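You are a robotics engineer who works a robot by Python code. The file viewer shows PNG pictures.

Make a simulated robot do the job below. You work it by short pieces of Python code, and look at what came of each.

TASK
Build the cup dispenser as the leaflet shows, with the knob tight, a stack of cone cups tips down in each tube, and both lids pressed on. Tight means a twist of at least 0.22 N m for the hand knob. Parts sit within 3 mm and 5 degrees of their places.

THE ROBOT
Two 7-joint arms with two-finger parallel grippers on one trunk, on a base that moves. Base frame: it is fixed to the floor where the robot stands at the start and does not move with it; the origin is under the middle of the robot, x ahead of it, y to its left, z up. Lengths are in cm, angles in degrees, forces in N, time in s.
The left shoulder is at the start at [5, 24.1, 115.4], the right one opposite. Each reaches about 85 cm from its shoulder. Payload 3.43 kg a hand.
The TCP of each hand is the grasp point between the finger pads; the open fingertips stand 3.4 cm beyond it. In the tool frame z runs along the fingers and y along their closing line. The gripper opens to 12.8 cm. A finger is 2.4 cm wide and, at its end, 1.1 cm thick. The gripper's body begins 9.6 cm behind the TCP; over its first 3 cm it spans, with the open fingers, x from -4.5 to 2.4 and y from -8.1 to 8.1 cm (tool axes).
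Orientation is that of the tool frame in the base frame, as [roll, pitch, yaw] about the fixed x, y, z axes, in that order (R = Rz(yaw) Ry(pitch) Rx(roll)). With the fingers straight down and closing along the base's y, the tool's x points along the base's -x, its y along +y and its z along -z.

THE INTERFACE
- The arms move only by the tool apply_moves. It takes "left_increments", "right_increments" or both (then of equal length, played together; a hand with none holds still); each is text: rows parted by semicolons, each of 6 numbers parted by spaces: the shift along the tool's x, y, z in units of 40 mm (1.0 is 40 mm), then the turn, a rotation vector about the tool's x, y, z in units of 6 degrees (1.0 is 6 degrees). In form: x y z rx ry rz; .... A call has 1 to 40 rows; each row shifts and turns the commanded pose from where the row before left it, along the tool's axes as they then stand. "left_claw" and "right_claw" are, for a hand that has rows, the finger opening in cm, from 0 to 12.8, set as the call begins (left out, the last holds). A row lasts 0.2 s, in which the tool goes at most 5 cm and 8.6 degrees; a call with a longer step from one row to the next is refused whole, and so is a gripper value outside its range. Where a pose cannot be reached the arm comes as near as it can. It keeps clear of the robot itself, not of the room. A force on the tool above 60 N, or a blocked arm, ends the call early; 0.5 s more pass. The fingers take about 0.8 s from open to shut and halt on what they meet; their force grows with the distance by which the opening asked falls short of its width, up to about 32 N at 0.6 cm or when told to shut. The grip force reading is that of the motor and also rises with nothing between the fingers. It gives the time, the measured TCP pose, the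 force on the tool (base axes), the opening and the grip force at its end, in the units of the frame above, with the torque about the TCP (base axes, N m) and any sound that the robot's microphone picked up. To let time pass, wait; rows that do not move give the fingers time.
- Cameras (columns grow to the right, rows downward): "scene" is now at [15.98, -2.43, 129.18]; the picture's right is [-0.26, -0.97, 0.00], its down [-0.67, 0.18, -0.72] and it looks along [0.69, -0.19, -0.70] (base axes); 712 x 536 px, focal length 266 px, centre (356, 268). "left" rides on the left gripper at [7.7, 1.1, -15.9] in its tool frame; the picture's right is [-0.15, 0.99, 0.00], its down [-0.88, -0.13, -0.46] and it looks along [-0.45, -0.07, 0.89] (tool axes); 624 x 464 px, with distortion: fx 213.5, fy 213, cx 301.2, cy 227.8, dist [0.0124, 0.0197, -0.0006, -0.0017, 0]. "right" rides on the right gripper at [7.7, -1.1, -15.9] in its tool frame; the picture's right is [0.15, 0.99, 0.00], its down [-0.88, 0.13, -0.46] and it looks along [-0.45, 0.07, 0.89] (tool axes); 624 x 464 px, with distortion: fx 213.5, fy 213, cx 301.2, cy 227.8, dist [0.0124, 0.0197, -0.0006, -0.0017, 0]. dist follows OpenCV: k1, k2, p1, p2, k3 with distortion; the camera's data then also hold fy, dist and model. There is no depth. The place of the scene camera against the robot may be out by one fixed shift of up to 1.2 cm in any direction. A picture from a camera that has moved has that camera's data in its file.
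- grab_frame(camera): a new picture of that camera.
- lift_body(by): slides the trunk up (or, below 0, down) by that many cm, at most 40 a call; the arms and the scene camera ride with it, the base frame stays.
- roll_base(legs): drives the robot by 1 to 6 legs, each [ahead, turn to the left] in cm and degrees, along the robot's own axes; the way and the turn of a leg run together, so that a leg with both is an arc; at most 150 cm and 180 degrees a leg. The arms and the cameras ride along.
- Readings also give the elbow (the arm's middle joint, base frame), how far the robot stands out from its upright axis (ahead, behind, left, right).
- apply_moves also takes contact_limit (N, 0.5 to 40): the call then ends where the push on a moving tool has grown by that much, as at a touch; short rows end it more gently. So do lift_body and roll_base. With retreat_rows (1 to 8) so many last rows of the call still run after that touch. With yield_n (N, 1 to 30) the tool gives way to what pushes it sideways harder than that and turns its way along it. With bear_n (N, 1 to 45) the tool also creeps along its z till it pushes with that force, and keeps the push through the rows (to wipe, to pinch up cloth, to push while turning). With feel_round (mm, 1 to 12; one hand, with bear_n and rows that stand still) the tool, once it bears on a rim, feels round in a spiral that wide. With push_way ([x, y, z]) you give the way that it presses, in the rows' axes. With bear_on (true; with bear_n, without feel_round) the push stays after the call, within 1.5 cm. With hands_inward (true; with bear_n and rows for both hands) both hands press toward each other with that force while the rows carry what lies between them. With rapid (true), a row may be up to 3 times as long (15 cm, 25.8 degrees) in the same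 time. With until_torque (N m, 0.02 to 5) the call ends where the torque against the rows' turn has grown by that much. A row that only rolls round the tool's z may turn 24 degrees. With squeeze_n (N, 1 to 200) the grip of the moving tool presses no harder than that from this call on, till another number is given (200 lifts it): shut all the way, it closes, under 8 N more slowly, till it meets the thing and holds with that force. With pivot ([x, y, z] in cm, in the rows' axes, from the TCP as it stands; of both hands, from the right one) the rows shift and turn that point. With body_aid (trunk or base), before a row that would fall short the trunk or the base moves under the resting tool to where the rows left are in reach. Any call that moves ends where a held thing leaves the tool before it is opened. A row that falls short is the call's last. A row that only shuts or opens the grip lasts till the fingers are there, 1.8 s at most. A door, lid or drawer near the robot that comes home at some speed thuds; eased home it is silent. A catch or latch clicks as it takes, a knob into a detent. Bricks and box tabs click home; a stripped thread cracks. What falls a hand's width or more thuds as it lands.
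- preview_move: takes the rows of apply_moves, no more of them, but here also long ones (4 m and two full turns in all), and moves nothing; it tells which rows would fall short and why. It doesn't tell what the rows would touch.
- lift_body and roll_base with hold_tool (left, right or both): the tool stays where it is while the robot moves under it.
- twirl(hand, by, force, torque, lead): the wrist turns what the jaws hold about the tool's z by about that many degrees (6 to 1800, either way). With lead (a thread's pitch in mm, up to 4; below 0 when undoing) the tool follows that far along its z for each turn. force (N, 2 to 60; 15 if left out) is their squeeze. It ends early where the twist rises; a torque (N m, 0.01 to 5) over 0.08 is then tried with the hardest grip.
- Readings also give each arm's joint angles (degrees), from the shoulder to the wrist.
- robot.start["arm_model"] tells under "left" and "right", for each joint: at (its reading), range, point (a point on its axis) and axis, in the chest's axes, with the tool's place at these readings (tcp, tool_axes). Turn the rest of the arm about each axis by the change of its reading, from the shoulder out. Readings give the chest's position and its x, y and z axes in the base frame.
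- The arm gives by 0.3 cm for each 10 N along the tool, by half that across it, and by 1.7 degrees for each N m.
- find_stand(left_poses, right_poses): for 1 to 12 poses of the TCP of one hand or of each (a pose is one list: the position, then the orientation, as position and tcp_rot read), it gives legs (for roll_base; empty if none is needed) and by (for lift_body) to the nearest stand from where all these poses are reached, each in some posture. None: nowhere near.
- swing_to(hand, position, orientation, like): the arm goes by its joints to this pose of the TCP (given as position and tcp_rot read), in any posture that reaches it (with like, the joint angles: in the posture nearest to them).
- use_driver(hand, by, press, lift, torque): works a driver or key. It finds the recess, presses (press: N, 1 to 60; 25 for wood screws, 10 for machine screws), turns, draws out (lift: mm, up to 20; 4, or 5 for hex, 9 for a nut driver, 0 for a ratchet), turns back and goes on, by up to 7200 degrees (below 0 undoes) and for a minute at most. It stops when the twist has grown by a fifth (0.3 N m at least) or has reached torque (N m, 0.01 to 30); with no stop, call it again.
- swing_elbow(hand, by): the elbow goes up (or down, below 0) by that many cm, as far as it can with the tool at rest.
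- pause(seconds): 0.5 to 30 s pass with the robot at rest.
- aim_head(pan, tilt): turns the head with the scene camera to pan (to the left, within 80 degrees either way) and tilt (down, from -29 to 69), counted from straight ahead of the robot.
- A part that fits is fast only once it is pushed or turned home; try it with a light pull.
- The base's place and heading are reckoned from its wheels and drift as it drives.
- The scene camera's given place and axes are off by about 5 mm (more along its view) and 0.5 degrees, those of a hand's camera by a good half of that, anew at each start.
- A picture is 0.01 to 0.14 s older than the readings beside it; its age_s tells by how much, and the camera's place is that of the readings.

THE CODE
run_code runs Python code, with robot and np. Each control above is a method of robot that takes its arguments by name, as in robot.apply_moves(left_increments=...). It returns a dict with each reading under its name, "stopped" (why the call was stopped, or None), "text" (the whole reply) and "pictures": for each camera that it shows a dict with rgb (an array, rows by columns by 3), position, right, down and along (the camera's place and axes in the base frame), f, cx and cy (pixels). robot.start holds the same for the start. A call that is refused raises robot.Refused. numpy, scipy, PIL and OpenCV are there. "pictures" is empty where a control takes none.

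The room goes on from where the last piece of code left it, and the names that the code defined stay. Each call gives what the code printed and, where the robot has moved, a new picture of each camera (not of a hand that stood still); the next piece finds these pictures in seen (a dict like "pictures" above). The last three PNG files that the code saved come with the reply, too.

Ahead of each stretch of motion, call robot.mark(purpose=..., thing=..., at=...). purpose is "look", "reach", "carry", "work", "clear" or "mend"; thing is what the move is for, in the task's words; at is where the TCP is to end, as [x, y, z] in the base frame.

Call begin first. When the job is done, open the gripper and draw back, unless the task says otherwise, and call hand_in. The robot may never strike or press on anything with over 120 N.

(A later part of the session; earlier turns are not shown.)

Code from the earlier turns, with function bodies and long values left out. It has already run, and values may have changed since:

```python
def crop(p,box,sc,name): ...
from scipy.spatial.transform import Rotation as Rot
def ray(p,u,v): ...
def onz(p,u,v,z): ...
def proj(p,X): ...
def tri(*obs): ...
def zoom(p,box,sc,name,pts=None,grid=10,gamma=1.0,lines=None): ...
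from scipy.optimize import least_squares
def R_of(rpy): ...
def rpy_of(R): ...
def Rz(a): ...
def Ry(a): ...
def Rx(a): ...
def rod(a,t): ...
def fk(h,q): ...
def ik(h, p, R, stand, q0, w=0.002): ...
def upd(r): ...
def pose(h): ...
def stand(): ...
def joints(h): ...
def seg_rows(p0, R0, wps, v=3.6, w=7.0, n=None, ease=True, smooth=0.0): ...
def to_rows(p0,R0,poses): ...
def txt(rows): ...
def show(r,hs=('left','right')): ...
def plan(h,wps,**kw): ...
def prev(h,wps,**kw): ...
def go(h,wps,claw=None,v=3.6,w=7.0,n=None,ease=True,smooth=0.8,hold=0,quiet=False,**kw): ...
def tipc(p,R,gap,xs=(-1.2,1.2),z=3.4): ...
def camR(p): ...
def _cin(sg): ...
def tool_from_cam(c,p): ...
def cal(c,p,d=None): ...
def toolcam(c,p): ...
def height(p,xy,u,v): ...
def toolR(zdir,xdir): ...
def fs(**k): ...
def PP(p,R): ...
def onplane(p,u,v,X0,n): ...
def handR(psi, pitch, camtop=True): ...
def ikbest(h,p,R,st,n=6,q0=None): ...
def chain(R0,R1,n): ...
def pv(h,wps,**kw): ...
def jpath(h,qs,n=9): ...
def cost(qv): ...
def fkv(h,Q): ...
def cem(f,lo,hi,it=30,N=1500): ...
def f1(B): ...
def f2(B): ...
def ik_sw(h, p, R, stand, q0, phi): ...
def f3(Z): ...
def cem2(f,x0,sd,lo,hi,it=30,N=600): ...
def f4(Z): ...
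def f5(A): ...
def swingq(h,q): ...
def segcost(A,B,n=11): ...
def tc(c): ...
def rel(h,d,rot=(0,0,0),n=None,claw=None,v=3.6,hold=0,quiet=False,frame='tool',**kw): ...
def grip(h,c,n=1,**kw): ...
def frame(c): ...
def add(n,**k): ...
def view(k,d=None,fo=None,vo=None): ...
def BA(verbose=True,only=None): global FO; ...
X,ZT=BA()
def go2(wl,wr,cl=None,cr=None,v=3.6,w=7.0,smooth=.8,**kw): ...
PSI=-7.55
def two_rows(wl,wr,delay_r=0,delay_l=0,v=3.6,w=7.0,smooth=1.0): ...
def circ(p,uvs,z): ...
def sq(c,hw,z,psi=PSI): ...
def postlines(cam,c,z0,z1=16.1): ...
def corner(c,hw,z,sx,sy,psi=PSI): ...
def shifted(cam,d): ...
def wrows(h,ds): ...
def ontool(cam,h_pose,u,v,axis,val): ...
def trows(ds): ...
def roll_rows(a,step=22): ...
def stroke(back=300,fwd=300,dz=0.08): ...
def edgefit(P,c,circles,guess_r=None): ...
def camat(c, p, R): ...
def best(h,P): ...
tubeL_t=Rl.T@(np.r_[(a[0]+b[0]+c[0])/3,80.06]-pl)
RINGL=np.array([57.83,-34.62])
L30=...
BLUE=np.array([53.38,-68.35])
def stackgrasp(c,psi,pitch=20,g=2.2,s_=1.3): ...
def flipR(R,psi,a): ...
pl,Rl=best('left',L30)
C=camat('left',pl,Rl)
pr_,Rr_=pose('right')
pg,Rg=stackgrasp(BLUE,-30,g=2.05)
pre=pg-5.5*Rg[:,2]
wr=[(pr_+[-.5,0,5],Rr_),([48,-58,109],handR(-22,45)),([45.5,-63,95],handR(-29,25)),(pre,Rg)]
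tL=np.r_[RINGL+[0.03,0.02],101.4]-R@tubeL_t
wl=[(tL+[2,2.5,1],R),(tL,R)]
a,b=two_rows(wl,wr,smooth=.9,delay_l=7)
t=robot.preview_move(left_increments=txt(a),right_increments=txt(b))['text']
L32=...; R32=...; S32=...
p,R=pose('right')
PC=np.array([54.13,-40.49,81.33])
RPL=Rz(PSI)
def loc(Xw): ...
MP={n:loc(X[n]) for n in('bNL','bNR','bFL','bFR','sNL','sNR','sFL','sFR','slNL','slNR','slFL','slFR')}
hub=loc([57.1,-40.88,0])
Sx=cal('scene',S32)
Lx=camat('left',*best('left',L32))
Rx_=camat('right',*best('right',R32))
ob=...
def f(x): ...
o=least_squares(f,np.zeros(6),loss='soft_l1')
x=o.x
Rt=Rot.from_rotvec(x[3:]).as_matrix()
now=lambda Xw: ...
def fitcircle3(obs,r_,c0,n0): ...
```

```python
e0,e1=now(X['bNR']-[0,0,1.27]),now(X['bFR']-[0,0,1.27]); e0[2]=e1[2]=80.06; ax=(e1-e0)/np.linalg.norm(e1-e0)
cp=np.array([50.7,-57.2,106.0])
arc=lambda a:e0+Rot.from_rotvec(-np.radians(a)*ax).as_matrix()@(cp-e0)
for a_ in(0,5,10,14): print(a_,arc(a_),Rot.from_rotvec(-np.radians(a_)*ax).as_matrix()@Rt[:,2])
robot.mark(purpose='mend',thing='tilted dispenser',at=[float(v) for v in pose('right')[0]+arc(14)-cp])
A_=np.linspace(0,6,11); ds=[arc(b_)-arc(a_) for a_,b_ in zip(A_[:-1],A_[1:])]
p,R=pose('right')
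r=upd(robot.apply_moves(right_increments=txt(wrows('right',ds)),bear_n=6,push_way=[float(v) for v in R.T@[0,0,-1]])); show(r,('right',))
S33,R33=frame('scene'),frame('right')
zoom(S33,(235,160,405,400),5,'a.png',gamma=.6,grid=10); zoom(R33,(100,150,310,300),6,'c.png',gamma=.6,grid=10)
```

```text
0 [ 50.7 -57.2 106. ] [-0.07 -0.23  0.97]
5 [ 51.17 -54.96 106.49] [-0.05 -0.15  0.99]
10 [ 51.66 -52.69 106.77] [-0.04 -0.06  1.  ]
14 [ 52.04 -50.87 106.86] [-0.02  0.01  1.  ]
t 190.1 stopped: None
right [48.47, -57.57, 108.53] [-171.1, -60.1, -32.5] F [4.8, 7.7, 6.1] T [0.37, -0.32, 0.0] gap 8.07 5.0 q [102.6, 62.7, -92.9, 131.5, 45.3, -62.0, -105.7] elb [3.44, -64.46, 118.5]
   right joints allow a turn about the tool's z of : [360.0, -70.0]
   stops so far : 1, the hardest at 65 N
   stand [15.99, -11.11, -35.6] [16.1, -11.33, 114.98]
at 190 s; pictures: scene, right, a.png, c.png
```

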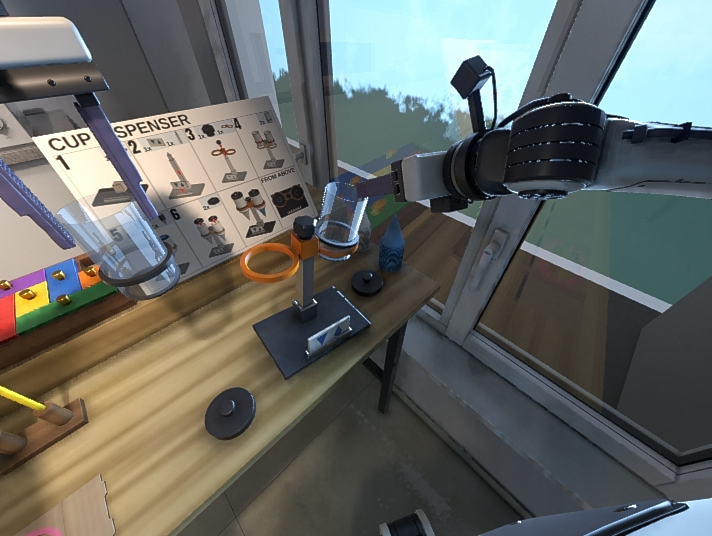

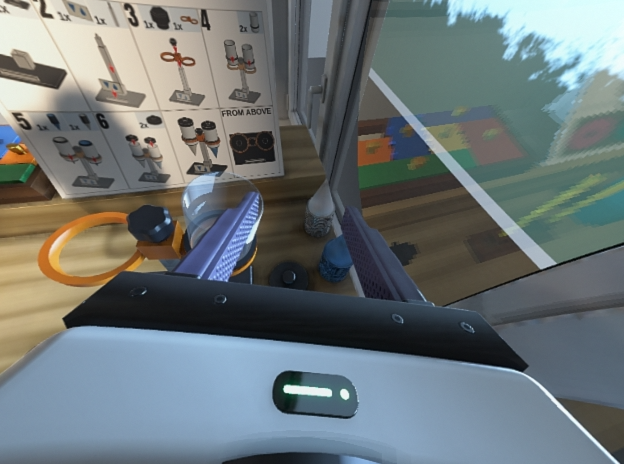

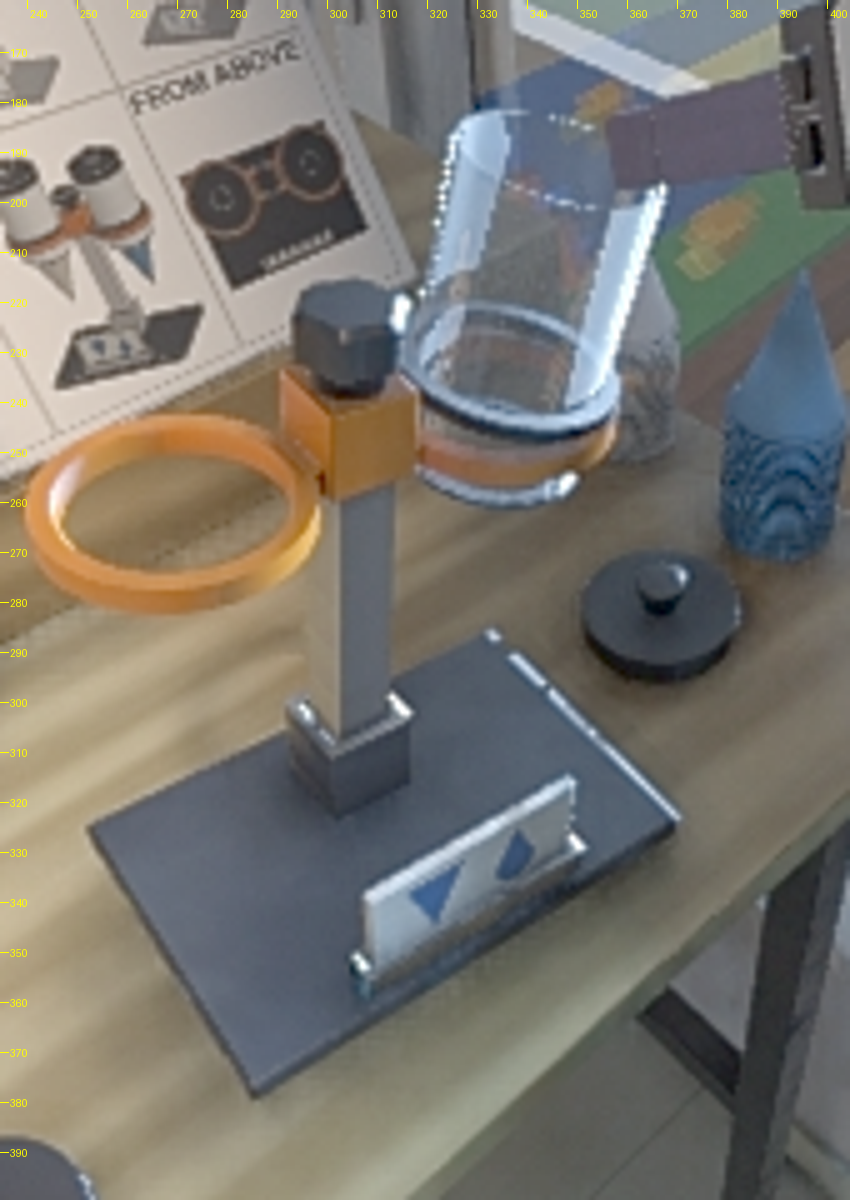

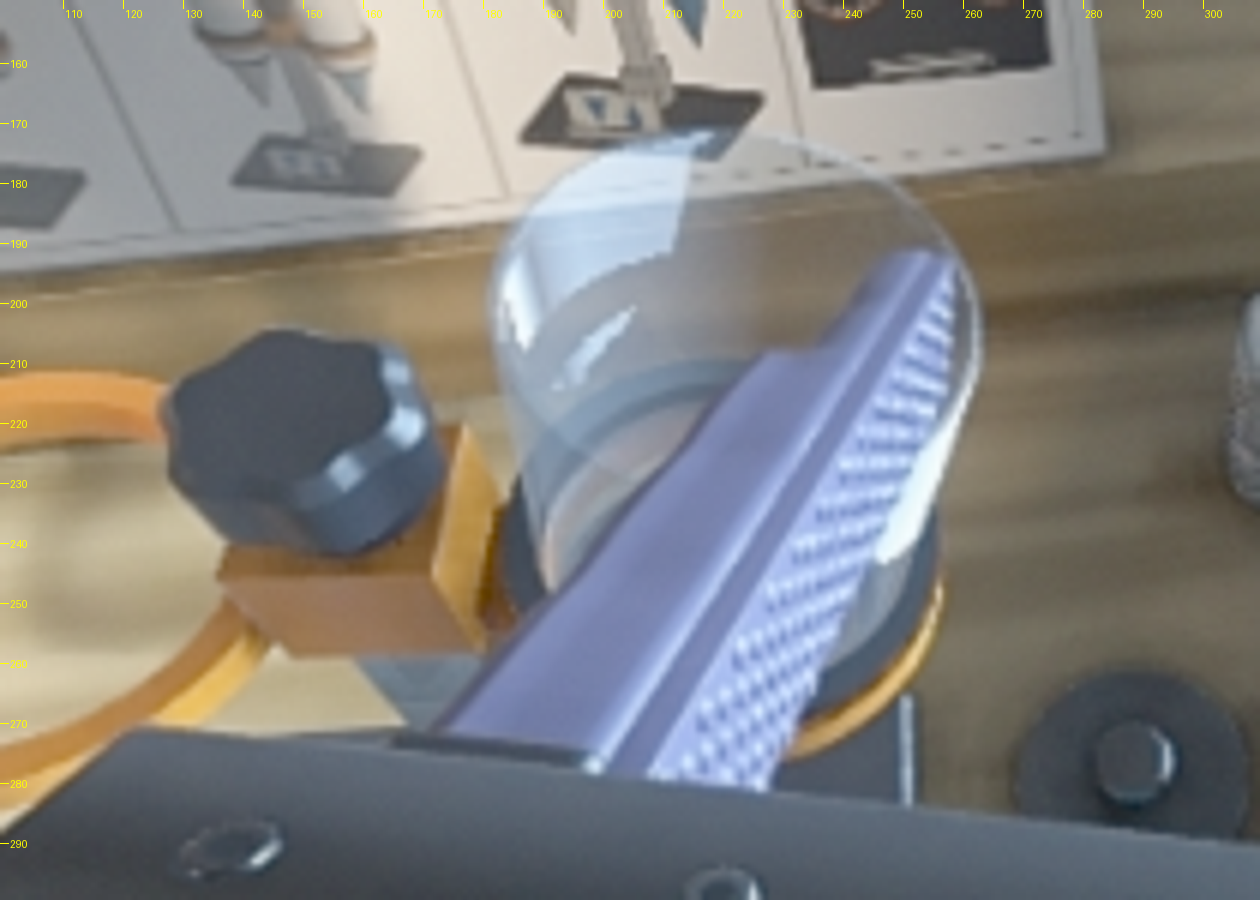

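```python
A_=np.linspace(6,14.5,17); ds=[arc(b_)-arc(a_) for a_,b_ in zip(A_[:-1],A_[1:])]+[np.array([0.13,0.15,0])]*3
p,R=pose('right')
r=upd(robot.apply_moves(right_increments=txt(wrows('right',ds)),bear_n=5,push_way=[float(v) for v in R.T@[0,0,-1]])); show(r,('right',))
S34,R34=frame('scene'),frame('right')
zoom(S34,(215,160,405,400),5,'a.png',gamma=.6,grid=10); zoom(R34,(100,150,310,300),6,'c.png',gamma=.6,grid=10)
```

```text
t 194.3 stopped: None
right [49.4, -53.96, 108.58] [-172.9, -59.6, -31.7] F [0.2, 0.8, 2.3] T [0.08, -0.03, -0.03] gap 7.92 0.3 q [103.0, 54.9, -91.8, 133.1, 44.3, -70.3, -99.5] elb [7.45, -64.9, 119.44]
   right joints allow a turn about the tool's z of : [360.0, -110.0]
   stops so far : 1, the hardest at 65 N
   stand [15.99, -11.12, -35.6] [16.0, -11.47, 115.05]
at 194 s; pictures: scene, right, a.png, c.png
```

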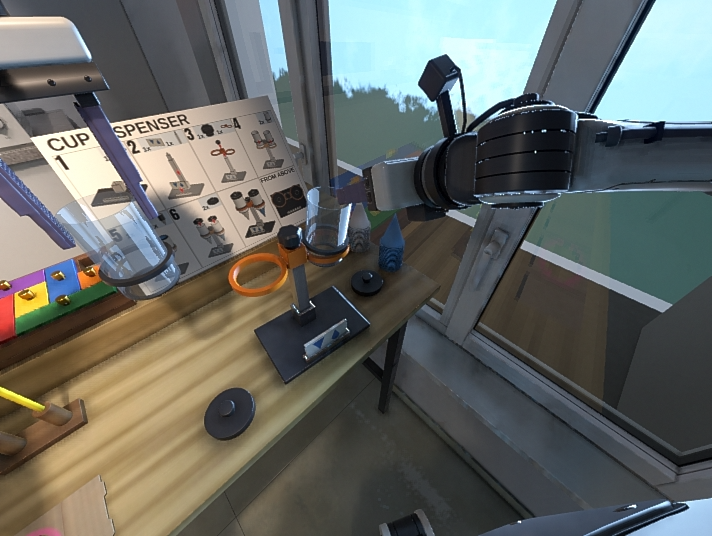

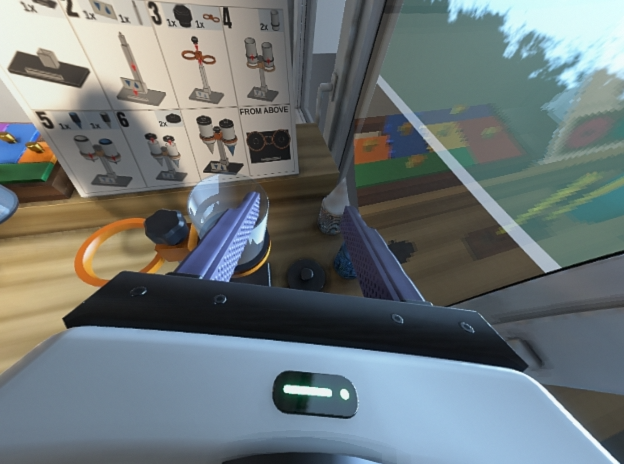

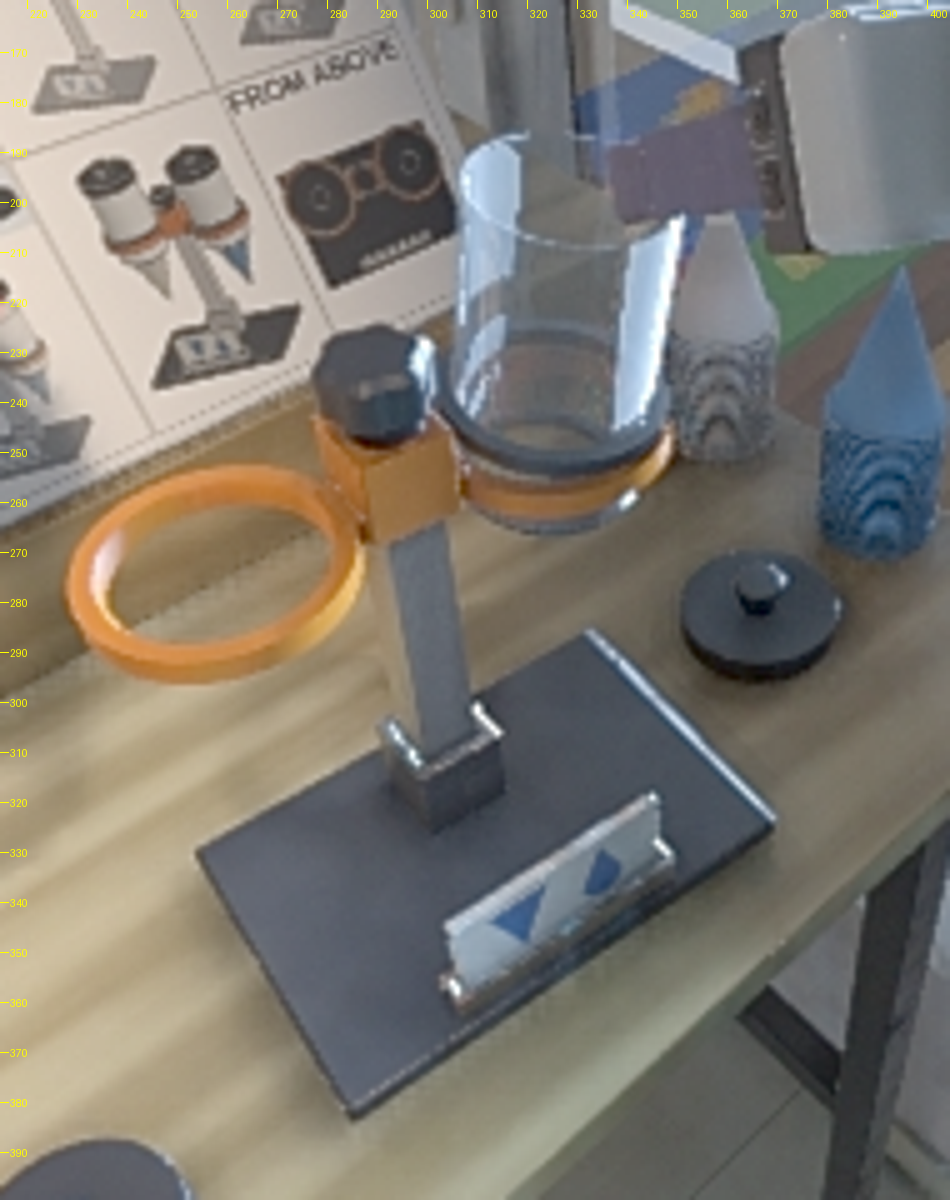

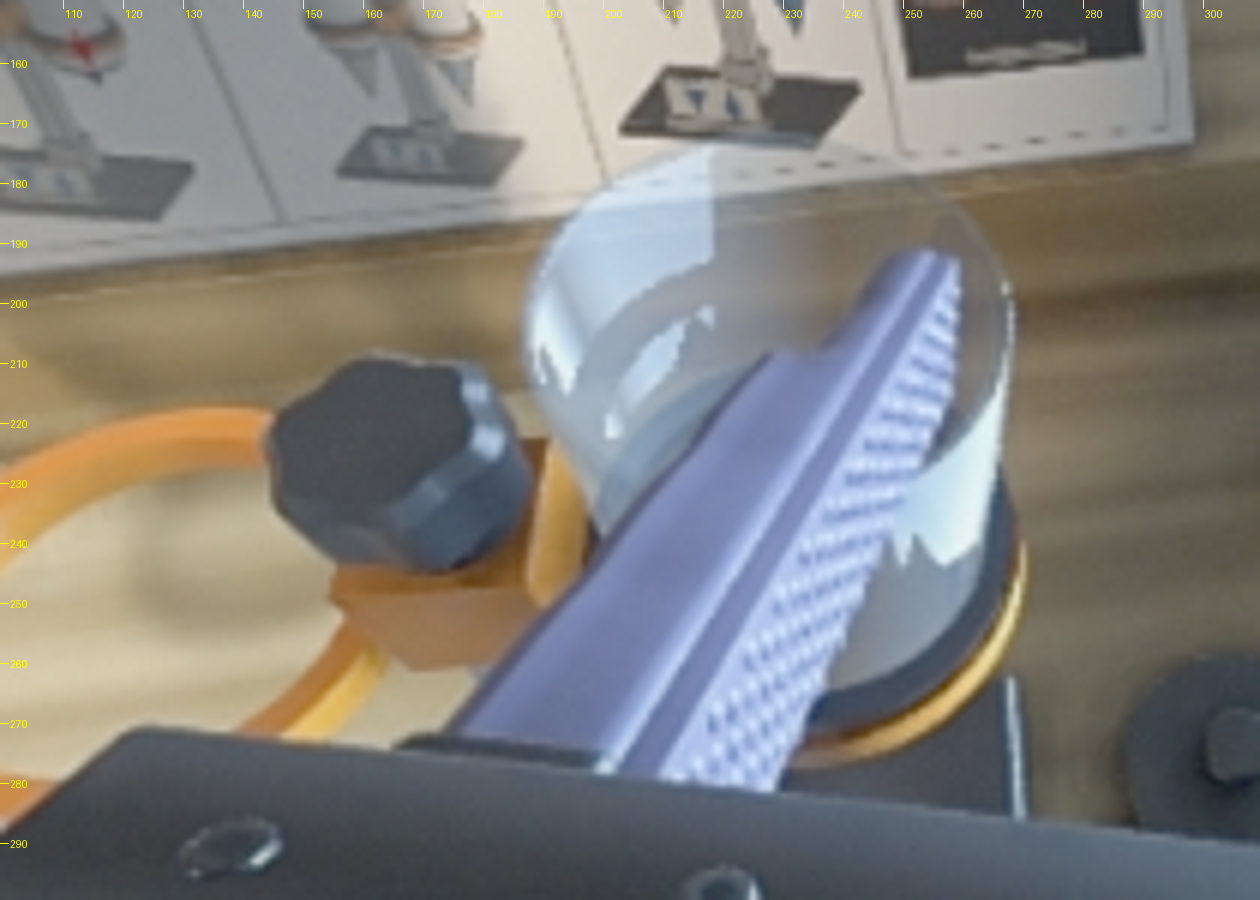

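```python
r=upd(robot.apply_moves(right_increments=txt(wrows('right',[[0.1,0.1,0.25],[0.05,0.05,0.5],[0,0,0.9],[0,0,0.9],[0,0,0.5]])))); show(r,('right',))
S35,R35,L35=frame('scene'),frame('right'),frame('left')
zoom(S35,(215,170,385,400),6,'a.png',gamma=.6,grid=10); zoom(R35,(60,160,310,300),5.5,'c.png',gamma=.6,grid=10); zoom(L35,(0,55,280,200),5,'b.png',gamma=.6,grid=10)
```

```text
t 195.7 stopped: None
right [49.73, -53.96, 111.47] [-173.2, -59.4, -31.4] F [-0.3, 0.3, 0.0] T [-0.01, 0.0, 0.02] gap 7.89 0.1 q [106.4, 53.9, -89.1, 131.3, 50.5, -71.9, -102.3] elb [7.7, -64.65, 120.72]
   right joints allow a turn about the tool's z of : [350.0, -100.0]
   stops so far : 1, the hardest at 65 N
   stand [15.99, -11.12, -35.6] [16.01, -11.48, 115.05]
at 196 s; pictures: scene, right, a.png, c.png, b.png
```

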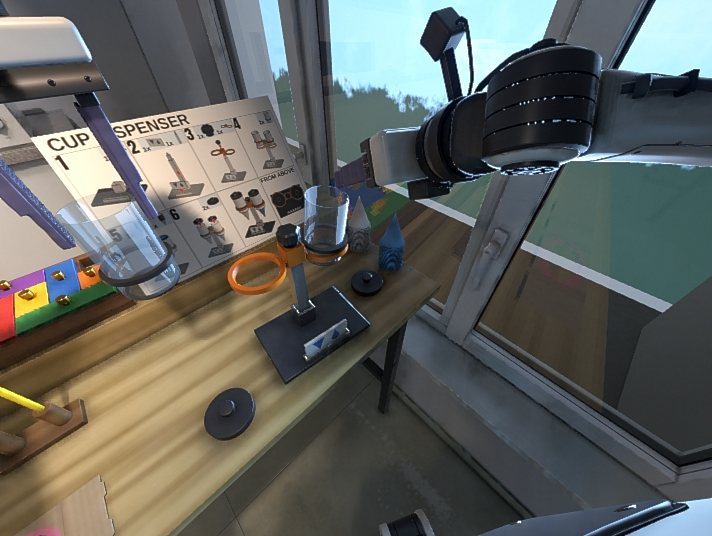

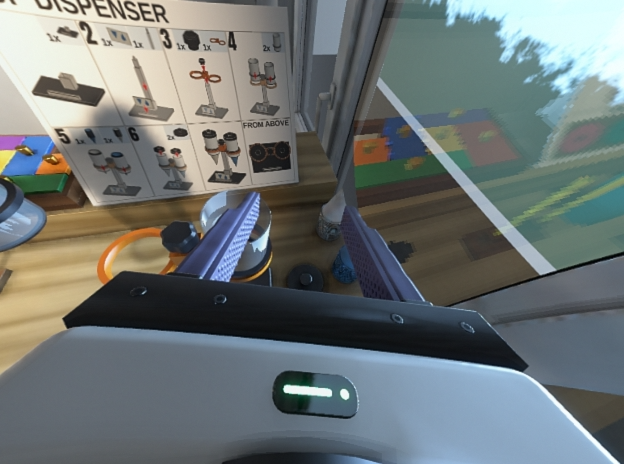

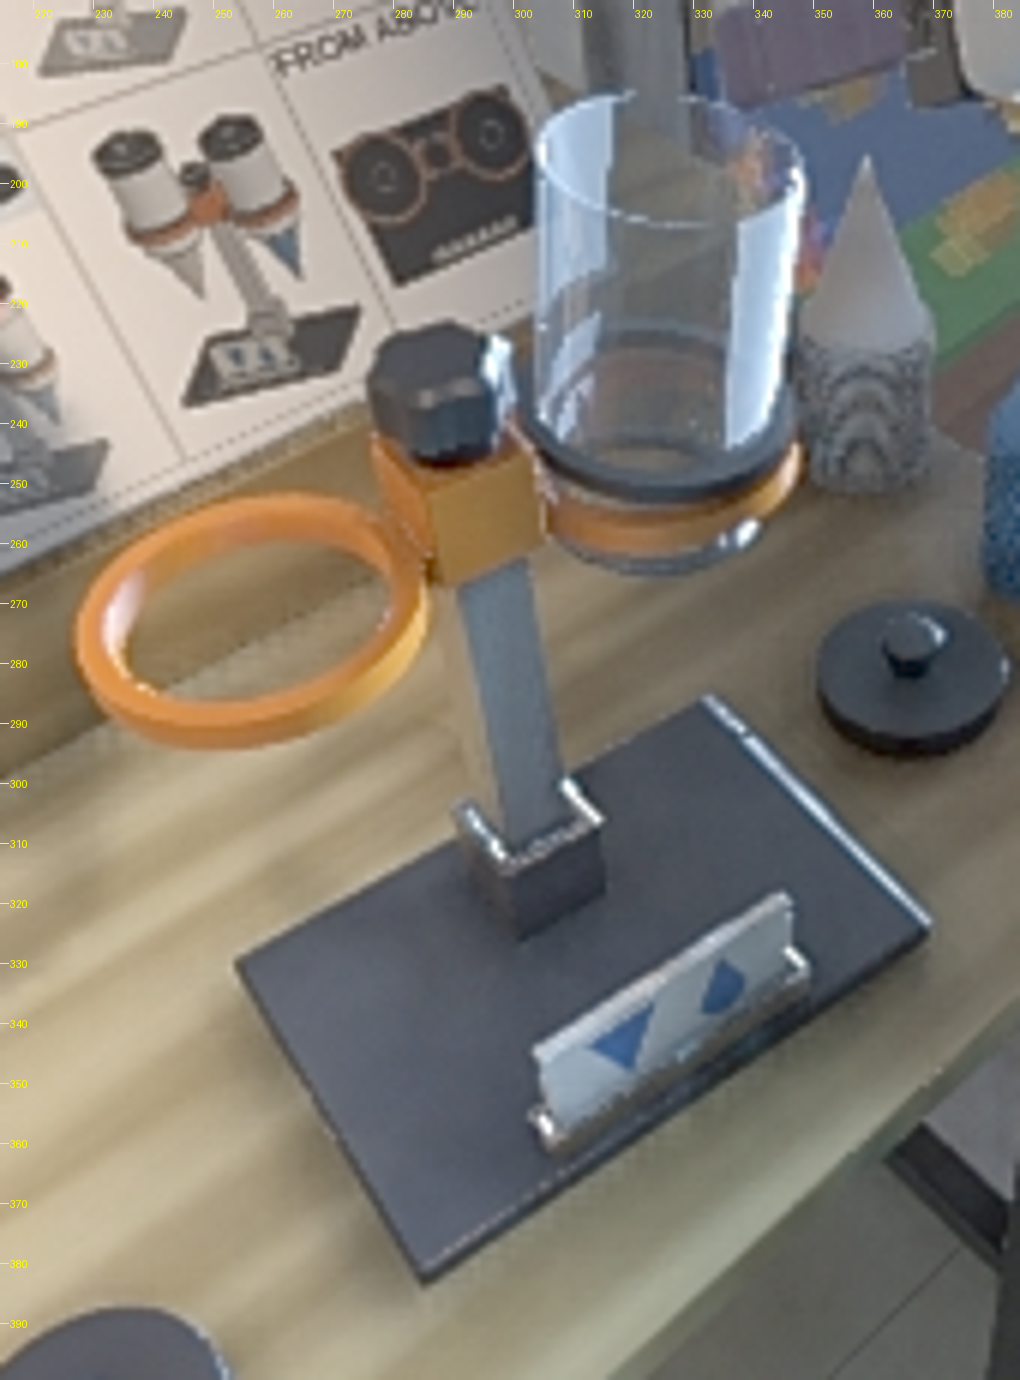

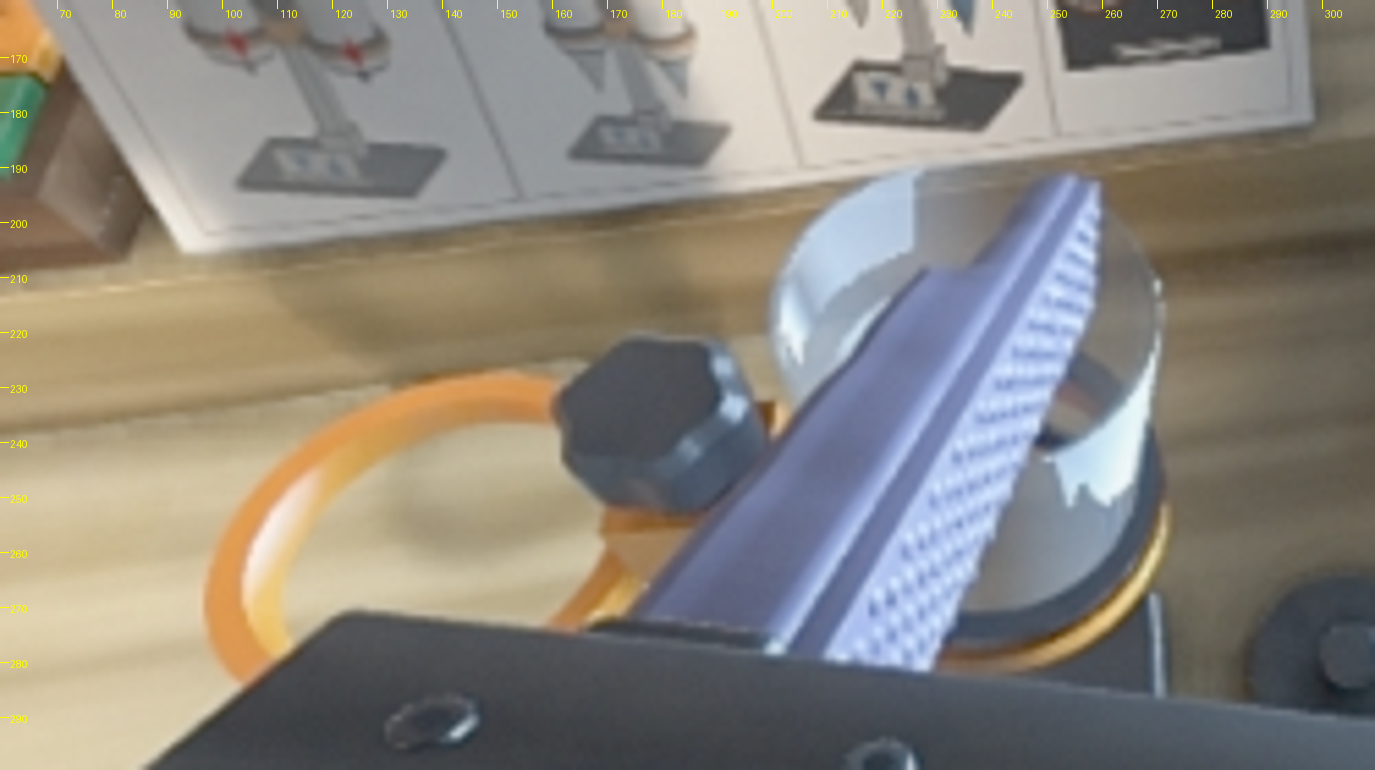

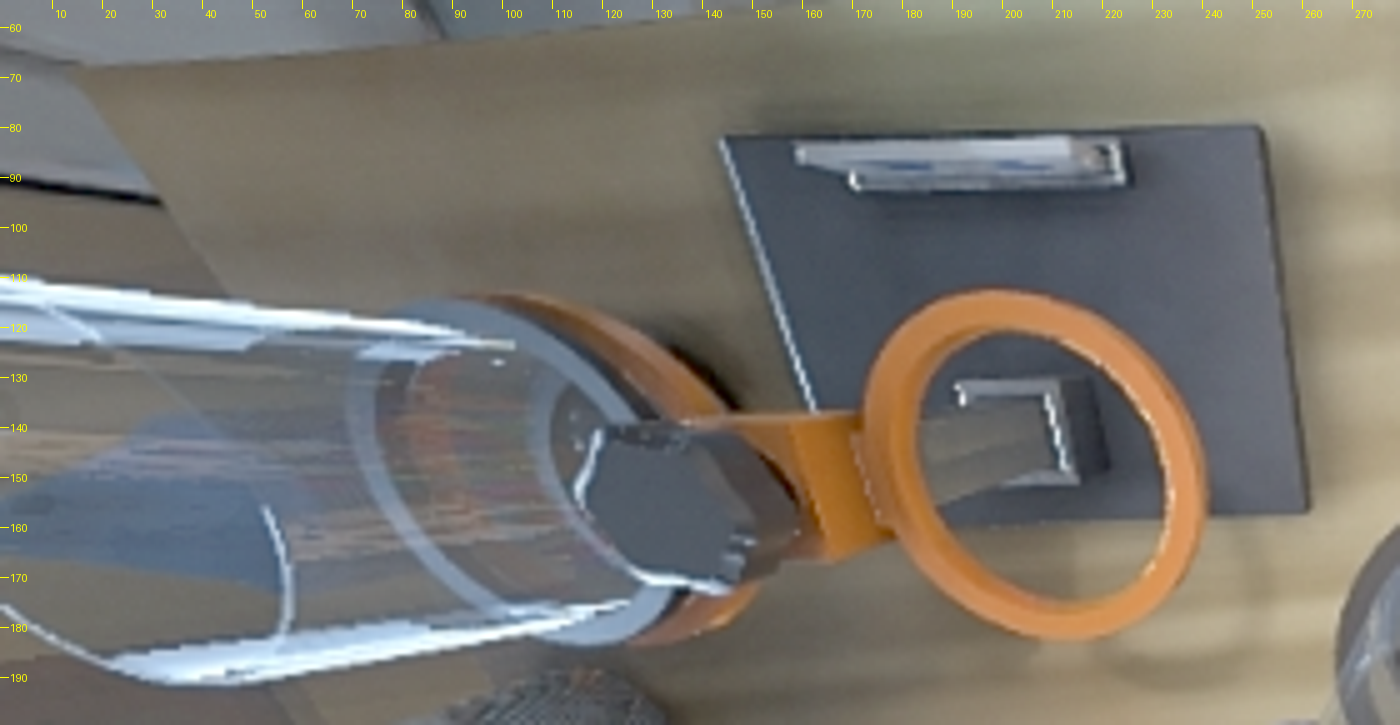

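```python
Sx=cal('scene',S35); Lx=camat('left',*best('left',L35)); Rx_=camat('right',*best('right',R35))
def fitplate(ob,x0=np.zeros(3)):
    def f(x): return np.concatenate([proj(c,PC+[x[0],x[1],0]+Rz(PSI+x[2])@MP[n])[0]-uv for c,n,uv in ob])
    o=least_squares(f,x0,loss='soft_l1'); return o.x,np.abs(o.fun).round(1)
xs,e=fitplate([(Sx,'bNL',(285,381.5)),(Sx,'bNR',(370,323)),(Sx,'bFL',(253.3,330)),(Sx,'bFR',(332,285.3)),(Sx,'sNL',(299.3,315)),(Sx,'sNR',(315.3,306)),(Sx,'sFL',(290,304.5))]); print(xs,e)
xl,e=fitplate([(Lx,'bNR',(143.5,82)),(Lx,'bNL',(251,79.8)),(Lx,'bFL',(261,157)),(Lx,'sNL',(211.5,130.3)),(Lx,'sFL',(215.3,151.5))]); print(xl,e)
for n,ob in dict(hNLt=[(Sx,285.5,250.6),(Lx,157.5,138)],hFLt=[(Sx,276,242.5),(Lx,165.7,167.3)],hNRt=[(Sx,303,244.5),(Rx_,191,256.5)]).items(): print(n,tri(*ob))
ringL=fitcircle3([(Sx,u,v) for u,v in[(226.8,274),(235,260),(257,251.5),(277,256),(248,290),(233,285)]]+[(Lx,u,v) for u,v in[(172.3,141),(180,119),(199,112.3),(225,123),(241.3,154),(232,176),(213,182.3),(186,170)]],4.45,[58.5,-35.5,99],[0,0,1]); print('left ring',ringL)
rim=fitcircle3([(Sx,u,v) for u,v in[(303.5,195),(308,187.7),(319,185),(335,188),(348.5,199),(343,204.5),(328,207),(312,203.5)]]+[(Rx_,u,v) for u,v in[(199.5,215),(207,199),(226,190.3),(271.3,216),(268,229),(250,241.5),(262,199)]],3.45,[55.5,-49.5,108],[0,0,1]); print('rim',rim)
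col=fitcircle3([(Lx,u,v) for u,v in[(68.5,135),(74,119.5),(90,114),(110,121),(127,137),(78,158),(98,178),(118,183.5),(133,174)]]+[(Sx,u,v) for u,v in[(324,222.3),(347,238),(326,250.3),(309,245.5),(300.5,236)]],4.2,[56,-48.5,100],[0,0,1]); print('collar',col)
d=rim[0]-col[0]; print(d/np.linalg.norm(d),np.linalg.norm(d))
```

```text
[ 0.63 -0.96 -5.08] [0.3 0.1 0.2 0.1 0.6 0.2 0.4 0.1 0.6 0.7 0.3 0.3 0.1 0.4]
[ 0.78 -0.71 -5.36] [0.3 0.  0.5 0.1 0.4 0.1 0.6 0.3 0.1 0.1]
hNLt (array([ 56.41, -40.32, 101.62]), [0.32, 0.32])
hFLt (array([ 59.73, -41.23, 101.28]), [0.06, 0.06])
hNRt (array([ 55.13, -42.99, 102.26]), [0.19, 0.19])
left ring (array([ 59.19, -36.12,  99.31]), array([-0.02, -0.05,  1.  ]), np.float64(0.32))
rim (array([ 55.21, -49.22, 107.94]), array([-0.11, -0.13,  0.99]), np.float64(0.18))
collar (array([ 56.07, -48.47, 100.07]), array([-0.13, -0.16,  0.98]), np.float64(0.41))
[-0.11 -0.09  0.99] 7.949012331744921
at 196 s; pictures: none, as the robot has not moved
```

```python
S36=frame('scene'); R36=frame('right'); L36=frame('left')
from PIL import Image
Image.fromarray(S36['rgb']).resize((1424,1072),Image.LANCZOS).save('s.png')
Image.fromarray(R36['rgb']).resize((1248,928),Image.LANCZOS).save('r.png')
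Image.fromarray(L36['rgb']).resize((1248,928),Image.LANCZOS).save('l.png')
```

```text
at 196 s; pictures: s.png, r.png, l.png
```

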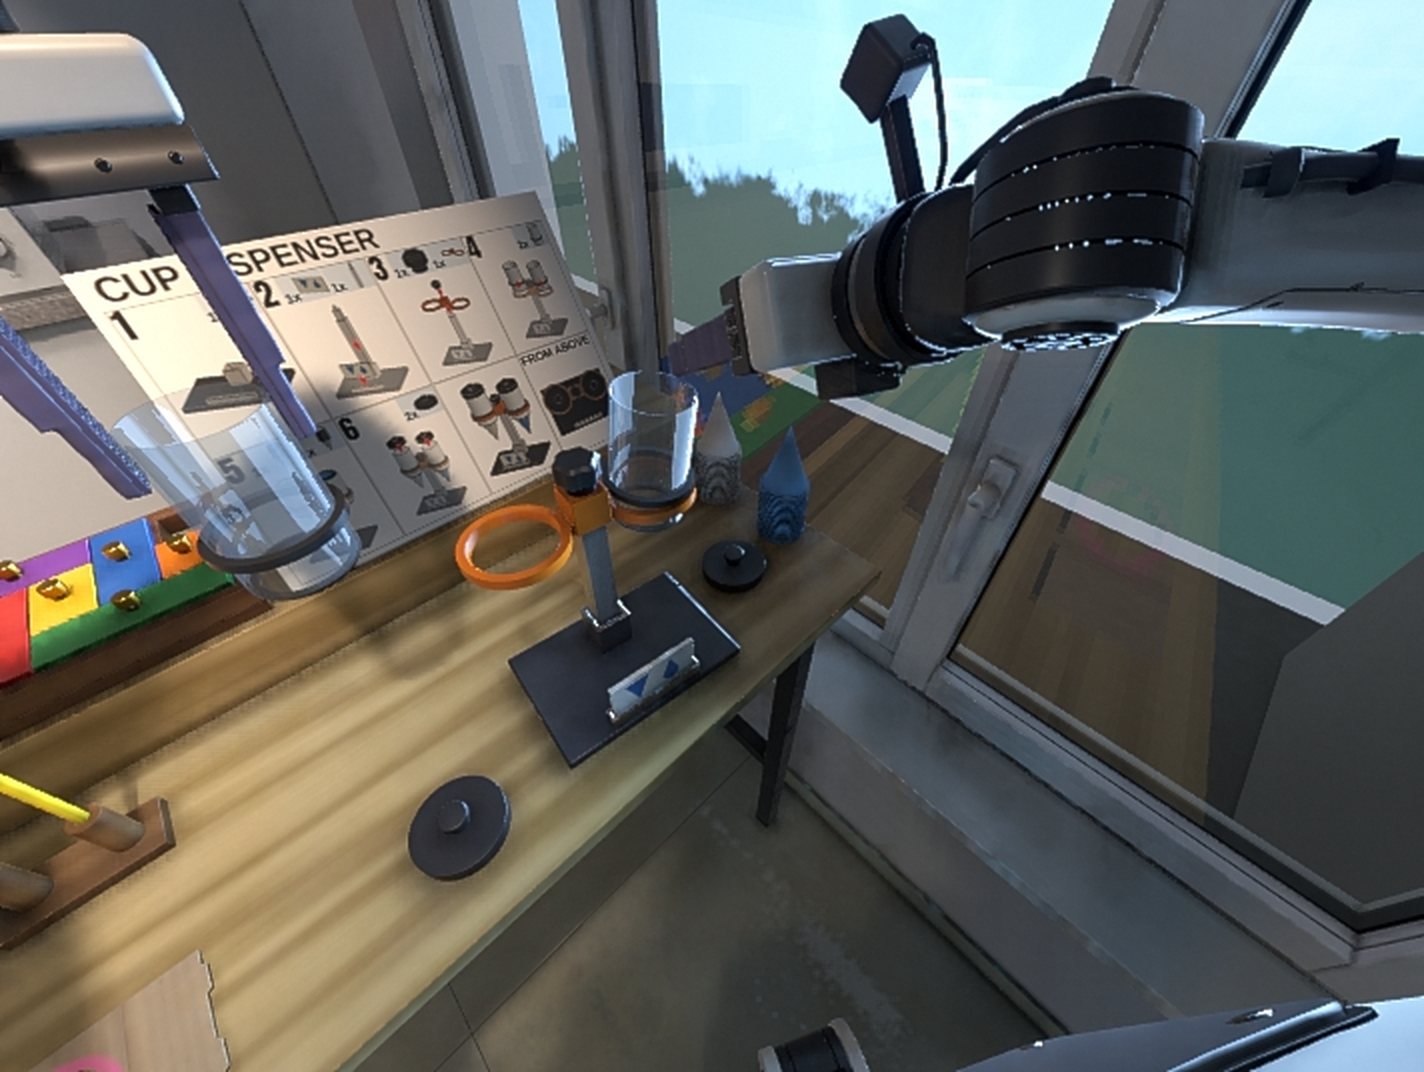

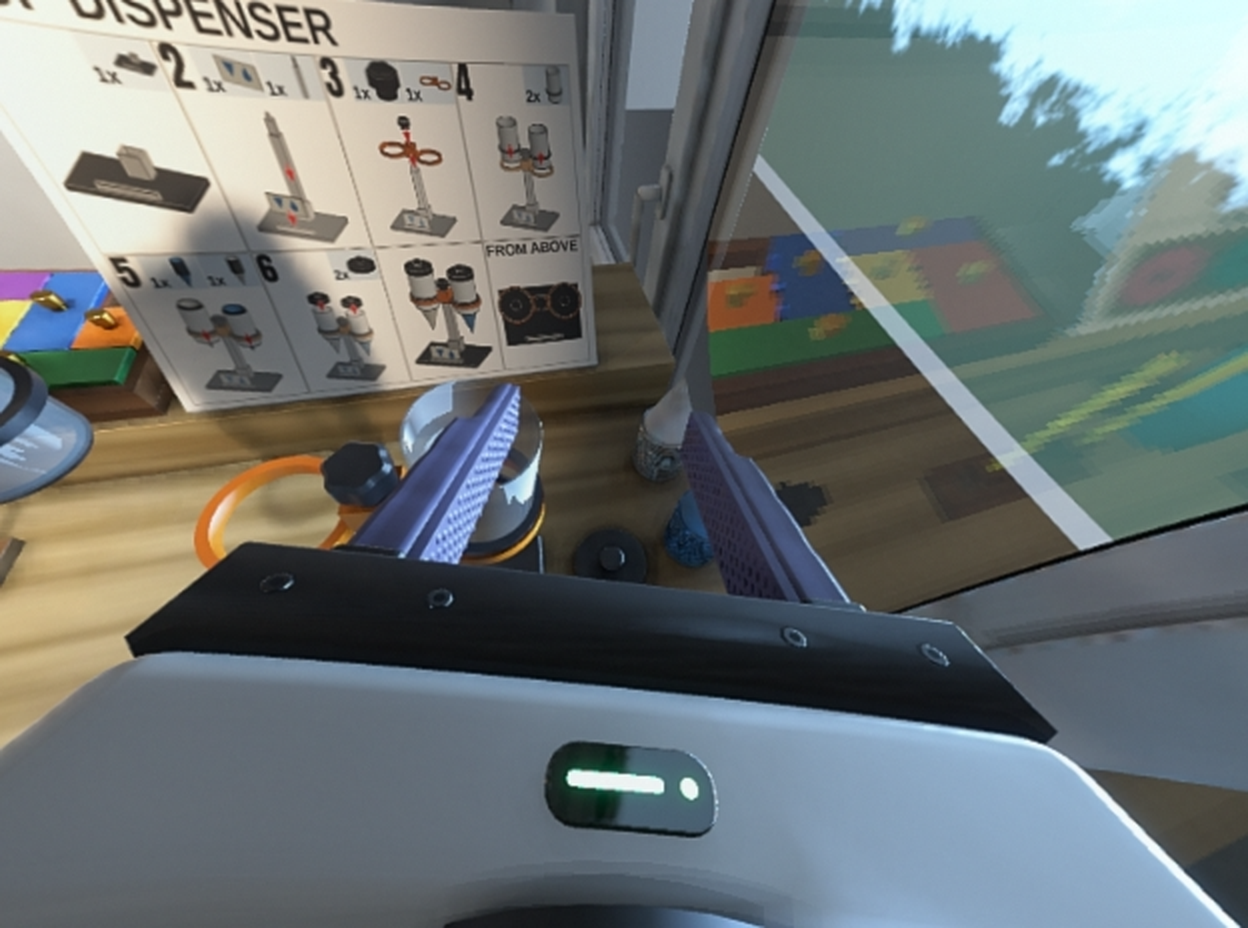

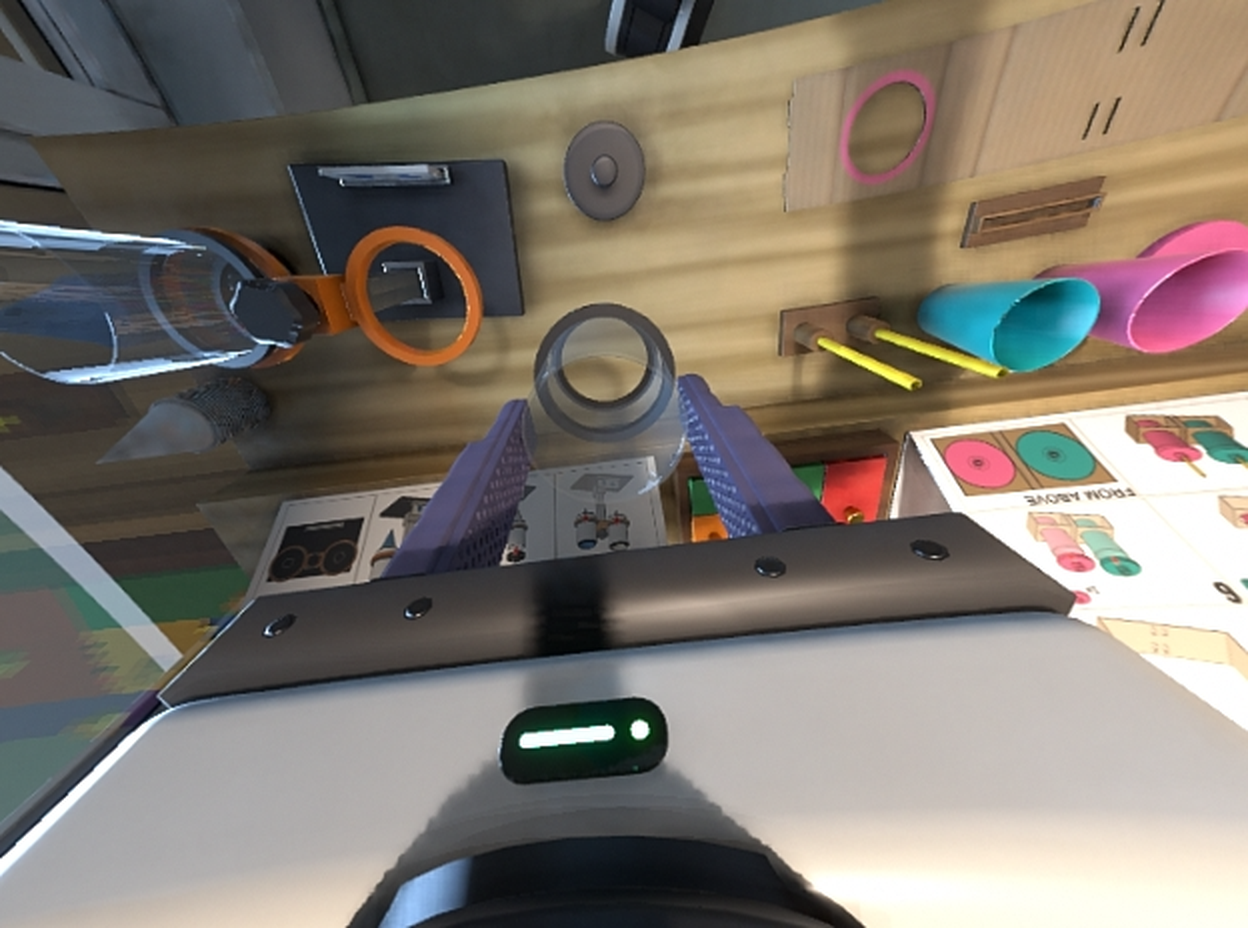

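```python
zoom(S36,(215,170,375,340),7,'a.png',gamma=0.8)
zoom(R36,(90,170,300,310),6,'b.png',gamma=0.7)
zoom(L36,(0,70,270,210),5,'c.png',gamma=0.7)
print(pose('right'),pose('left'))
```

```text
(array([ 49.73, -53.96, 111.47]), array([[ 0.43, -0.43,  0.79],
       [-0.27, -0.9 , -0.34],
       [ 0.86, -0.06, -0.51]])) (array([ 65.85, -24.59, 113.95]), array([[-0.99,  0.12, -0.  ],
       [ 0.12,  0.99,  0.  ],
       [ 0.  ,  0.  , -1.  ]]))
at 196 s; pictures: a.png, b.png, c.png
```

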